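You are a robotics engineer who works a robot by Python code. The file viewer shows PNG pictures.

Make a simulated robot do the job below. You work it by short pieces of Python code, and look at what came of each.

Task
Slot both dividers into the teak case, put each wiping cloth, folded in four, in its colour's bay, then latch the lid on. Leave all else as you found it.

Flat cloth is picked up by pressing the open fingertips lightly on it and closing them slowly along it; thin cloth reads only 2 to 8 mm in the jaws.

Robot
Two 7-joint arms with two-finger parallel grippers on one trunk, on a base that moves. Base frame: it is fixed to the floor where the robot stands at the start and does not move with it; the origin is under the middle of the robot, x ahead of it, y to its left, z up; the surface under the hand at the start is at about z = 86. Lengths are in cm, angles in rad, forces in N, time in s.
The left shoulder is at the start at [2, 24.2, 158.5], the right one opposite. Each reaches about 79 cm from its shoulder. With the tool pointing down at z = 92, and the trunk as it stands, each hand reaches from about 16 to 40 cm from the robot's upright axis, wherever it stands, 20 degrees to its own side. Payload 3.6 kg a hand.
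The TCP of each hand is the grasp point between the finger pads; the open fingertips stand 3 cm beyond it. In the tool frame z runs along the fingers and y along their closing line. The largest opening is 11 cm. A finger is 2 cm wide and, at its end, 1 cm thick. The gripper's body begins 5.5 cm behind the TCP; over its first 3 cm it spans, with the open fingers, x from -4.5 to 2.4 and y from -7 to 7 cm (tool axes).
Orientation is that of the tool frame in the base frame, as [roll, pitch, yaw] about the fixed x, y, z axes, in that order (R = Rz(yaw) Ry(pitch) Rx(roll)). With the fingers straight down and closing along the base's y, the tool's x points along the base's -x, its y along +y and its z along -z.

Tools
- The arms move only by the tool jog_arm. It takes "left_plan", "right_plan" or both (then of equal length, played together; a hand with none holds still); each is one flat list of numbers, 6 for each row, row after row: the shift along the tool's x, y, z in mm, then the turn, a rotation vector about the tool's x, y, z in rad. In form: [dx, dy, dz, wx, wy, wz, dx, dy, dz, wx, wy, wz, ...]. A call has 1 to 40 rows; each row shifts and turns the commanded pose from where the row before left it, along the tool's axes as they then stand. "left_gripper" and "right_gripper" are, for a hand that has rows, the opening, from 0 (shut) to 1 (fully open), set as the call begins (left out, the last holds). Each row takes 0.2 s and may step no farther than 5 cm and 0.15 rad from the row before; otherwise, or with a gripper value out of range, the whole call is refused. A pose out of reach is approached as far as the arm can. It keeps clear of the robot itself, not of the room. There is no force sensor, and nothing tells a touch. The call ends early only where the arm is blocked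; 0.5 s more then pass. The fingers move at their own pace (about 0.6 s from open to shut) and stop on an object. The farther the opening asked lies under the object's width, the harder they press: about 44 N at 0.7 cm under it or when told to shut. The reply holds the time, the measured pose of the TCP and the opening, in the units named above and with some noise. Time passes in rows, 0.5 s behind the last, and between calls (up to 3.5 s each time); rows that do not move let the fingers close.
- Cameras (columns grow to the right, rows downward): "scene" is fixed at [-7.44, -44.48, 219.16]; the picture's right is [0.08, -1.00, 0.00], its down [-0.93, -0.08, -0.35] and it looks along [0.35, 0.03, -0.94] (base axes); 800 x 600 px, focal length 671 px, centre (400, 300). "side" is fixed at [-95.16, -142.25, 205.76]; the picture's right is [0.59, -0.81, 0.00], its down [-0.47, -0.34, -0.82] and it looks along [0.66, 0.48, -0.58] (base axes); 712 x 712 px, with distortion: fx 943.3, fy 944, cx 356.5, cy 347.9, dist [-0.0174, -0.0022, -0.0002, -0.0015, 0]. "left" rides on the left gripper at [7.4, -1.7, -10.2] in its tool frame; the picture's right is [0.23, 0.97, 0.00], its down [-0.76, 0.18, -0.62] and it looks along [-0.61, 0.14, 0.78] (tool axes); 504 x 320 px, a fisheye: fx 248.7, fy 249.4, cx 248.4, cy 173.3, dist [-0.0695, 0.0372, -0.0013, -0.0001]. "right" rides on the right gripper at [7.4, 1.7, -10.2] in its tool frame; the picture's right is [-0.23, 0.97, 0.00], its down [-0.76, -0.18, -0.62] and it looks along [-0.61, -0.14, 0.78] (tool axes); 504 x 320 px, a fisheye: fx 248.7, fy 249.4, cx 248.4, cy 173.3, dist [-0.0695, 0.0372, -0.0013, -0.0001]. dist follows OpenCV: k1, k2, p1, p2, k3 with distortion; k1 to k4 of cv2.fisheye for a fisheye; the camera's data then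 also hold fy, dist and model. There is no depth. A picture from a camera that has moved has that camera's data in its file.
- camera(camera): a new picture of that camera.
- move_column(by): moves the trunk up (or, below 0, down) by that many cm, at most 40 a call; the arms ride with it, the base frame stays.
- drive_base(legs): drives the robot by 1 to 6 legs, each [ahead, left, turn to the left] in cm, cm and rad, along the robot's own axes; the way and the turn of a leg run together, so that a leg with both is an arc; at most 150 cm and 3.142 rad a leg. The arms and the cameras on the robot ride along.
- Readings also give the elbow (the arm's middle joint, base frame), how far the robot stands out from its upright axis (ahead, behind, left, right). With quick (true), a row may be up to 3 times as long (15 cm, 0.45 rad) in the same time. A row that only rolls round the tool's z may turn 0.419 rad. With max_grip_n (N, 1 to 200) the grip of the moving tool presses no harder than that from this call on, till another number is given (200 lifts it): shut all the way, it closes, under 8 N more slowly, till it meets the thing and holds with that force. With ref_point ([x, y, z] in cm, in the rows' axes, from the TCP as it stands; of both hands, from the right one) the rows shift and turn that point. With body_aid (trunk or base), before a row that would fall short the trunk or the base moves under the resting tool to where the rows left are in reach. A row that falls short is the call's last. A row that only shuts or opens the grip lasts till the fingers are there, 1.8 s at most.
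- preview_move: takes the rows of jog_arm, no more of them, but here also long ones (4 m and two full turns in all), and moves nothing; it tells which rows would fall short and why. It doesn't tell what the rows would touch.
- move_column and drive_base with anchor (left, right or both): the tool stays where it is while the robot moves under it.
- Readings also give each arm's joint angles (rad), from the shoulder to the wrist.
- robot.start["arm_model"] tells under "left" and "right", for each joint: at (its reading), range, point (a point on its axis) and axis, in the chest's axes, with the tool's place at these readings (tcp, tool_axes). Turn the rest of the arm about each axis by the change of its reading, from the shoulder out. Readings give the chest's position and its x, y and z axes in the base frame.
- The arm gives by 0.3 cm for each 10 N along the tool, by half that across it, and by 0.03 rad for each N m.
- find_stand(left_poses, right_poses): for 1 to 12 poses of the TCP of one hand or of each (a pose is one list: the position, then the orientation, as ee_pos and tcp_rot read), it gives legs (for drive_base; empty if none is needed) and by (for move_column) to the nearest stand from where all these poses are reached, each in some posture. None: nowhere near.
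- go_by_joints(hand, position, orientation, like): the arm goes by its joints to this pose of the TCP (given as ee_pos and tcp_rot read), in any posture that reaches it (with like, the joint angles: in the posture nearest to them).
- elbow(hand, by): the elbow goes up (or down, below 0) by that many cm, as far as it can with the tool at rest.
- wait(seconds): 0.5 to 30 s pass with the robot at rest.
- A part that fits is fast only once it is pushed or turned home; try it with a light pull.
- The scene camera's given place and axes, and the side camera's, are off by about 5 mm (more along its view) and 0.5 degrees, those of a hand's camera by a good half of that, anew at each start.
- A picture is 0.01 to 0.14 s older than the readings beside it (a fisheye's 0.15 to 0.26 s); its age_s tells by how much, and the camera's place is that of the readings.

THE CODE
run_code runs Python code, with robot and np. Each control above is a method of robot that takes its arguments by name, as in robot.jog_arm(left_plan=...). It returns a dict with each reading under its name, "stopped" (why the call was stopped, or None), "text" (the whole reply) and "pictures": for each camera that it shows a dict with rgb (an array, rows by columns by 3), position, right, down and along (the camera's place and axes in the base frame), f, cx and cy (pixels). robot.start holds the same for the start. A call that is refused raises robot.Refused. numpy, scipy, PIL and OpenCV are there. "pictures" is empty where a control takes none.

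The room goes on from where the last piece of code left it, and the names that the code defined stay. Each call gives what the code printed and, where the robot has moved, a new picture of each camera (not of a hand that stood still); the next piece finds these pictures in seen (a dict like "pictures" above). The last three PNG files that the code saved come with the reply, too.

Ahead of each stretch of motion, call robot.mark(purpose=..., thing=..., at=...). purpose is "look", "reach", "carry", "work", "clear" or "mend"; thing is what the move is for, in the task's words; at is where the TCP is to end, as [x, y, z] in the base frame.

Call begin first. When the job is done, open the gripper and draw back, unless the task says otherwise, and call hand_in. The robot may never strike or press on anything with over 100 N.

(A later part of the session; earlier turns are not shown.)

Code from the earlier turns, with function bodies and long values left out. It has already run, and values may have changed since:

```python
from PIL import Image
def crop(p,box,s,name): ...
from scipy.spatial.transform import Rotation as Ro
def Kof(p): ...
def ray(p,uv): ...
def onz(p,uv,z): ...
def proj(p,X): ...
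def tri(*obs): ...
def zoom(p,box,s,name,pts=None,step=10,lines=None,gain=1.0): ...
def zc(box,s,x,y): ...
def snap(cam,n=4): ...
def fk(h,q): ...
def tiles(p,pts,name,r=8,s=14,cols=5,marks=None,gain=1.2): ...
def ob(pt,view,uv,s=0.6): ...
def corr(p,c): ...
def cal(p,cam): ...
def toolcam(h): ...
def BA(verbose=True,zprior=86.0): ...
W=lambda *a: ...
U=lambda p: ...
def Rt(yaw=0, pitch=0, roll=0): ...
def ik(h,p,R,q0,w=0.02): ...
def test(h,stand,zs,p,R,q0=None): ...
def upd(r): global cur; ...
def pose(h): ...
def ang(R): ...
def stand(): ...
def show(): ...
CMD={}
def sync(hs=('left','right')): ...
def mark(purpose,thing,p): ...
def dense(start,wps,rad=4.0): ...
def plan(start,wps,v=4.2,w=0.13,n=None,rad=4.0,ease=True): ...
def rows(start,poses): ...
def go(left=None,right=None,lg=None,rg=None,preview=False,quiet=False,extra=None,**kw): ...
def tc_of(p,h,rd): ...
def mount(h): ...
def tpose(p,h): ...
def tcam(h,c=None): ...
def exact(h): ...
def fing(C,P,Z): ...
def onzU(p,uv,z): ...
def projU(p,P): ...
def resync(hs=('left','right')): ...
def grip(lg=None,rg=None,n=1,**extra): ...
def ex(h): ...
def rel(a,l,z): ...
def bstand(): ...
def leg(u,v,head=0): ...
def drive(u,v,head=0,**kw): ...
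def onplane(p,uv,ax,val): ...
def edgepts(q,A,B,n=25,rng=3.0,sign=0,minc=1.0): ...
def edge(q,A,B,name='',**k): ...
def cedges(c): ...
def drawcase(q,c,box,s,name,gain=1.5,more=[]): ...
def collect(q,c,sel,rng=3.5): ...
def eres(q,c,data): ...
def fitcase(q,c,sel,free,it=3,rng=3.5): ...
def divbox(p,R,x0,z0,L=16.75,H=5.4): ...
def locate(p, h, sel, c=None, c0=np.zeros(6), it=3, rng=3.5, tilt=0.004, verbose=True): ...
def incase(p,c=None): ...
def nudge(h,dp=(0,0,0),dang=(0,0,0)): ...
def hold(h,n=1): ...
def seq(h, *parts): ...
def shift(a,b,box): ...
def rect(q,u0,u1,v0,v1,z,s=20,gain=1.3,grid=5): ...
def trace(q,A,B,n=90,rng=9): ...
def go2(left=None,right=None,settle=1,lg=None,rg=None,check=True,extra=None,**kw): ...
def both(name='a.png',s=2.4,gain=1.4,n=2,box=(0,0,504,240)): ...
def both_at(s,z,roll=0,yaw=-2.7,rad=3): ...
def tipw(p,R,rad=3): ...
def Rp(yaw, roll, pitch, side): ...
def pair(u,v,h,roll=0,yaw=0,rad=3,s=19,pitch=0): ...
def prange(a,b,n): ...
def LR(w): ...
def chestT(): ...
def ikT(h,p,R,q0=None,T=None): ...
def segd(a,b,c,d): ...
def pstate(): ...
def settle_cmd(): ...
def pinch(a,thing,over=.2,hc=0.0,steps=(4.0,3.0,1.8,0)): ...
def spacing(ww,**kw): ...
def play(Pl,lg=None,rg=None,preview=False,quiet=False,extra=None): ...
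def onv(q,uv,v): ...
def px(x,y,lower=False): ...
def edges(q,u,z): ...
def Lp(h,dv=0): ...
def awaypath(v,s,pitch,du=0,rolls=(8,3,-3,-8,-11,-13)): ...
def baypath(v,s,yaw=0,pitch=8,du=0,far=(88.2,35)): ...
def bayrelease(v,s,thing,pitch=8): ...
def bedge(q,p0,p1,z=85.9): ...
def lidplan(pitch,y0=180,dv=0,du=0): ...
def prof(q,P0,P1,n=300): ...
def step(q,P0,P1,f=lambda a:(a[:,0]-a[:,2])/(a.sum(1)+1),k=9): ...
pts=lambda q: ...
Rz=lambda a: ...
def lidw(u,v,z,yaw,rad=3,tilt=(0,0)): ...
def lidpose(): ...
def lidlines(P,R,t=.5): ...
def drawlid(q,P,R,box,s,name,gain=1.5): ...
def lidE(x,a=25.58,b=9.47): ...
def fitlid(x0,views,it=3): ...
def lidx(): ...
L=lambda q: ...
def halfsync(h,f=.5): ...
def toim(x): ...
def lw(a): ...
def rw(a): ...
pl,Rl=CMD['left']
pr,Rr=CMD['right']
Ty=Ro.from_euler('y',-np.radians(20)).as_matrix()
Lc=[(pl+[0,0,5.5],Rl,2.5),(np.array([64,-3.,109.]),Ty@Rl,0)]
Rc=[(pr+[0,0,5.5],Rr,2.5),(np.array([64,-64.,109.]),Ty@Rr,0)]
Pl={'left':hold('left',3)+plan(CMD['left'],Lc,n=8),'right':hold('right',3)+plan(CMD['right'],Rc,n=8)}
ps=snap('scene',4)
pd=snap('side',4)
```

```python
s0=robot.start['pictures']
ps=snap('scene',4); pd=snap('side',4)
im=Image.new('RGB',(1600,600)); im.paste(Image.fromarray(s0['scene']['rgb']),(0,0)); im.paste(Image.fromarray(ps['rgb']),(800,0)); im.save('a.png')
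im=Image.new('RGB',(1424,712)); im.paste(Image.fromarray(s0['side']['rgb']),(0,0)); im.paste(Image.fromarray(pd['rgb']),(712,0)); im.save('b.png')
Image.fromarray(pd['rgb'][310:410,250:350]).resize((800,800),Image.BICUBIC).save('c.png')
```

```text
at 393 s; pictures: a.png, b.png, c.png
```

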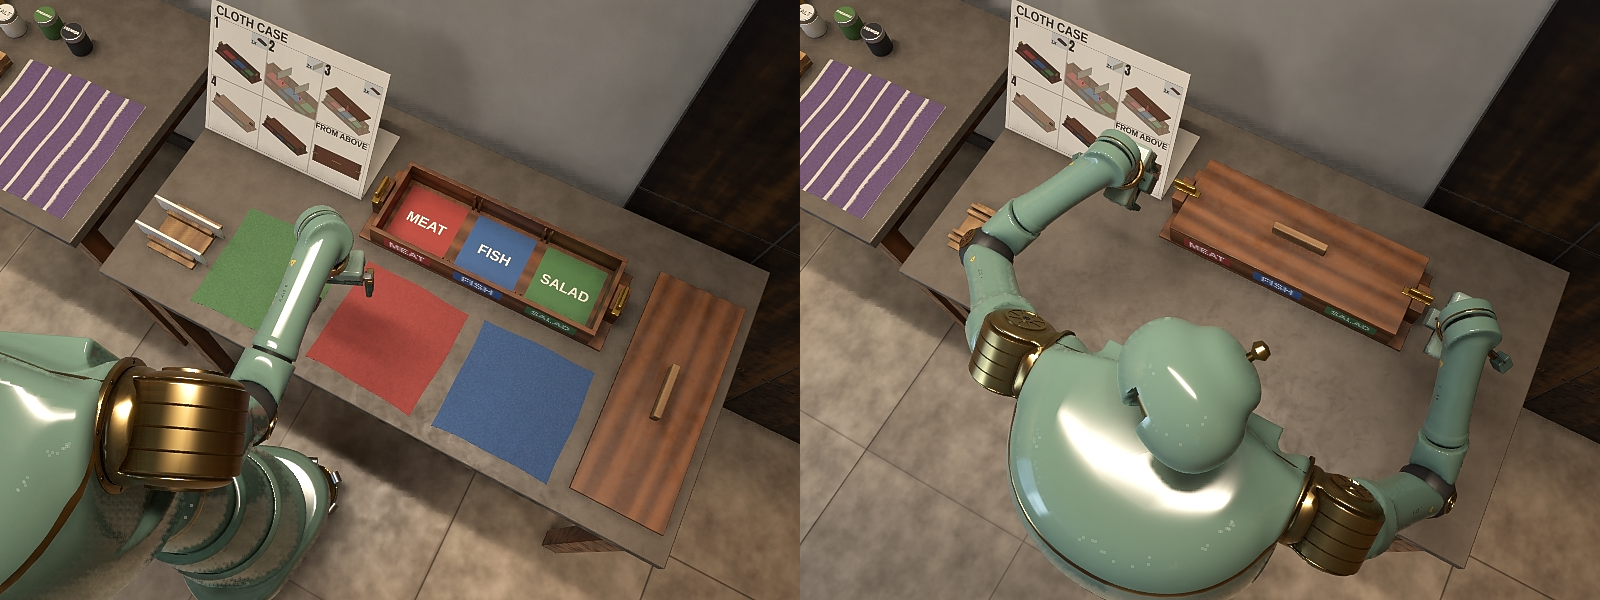

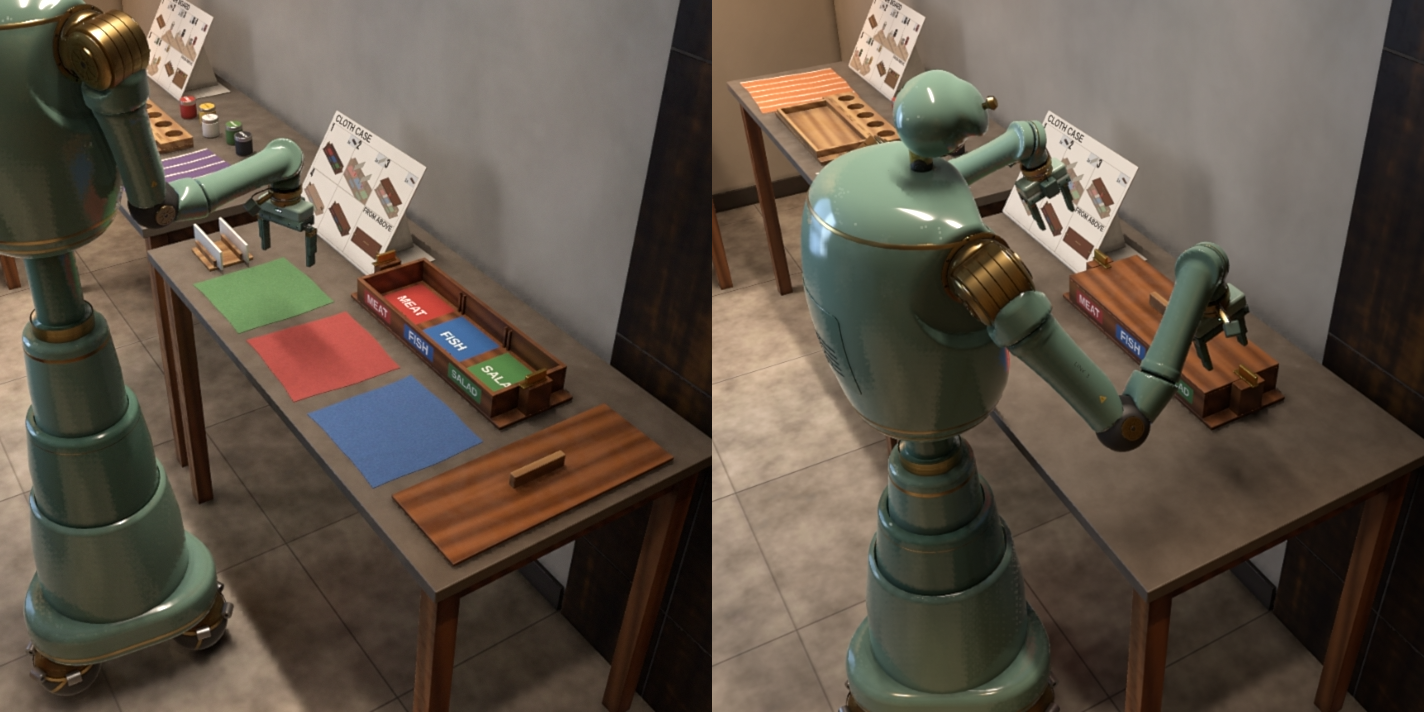

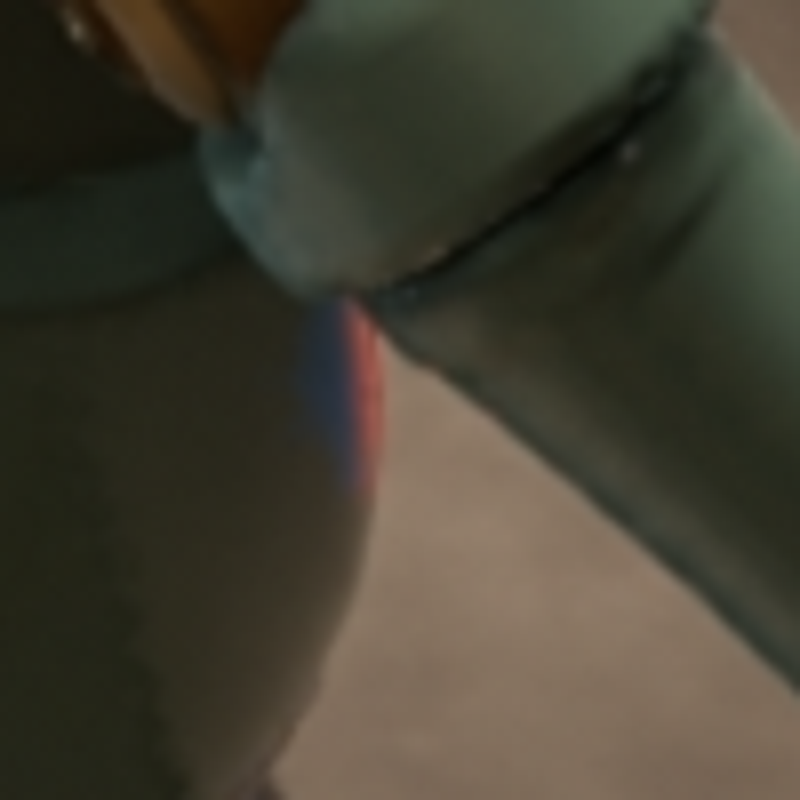

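Request:
hand_in()

```text
Handed in.
```

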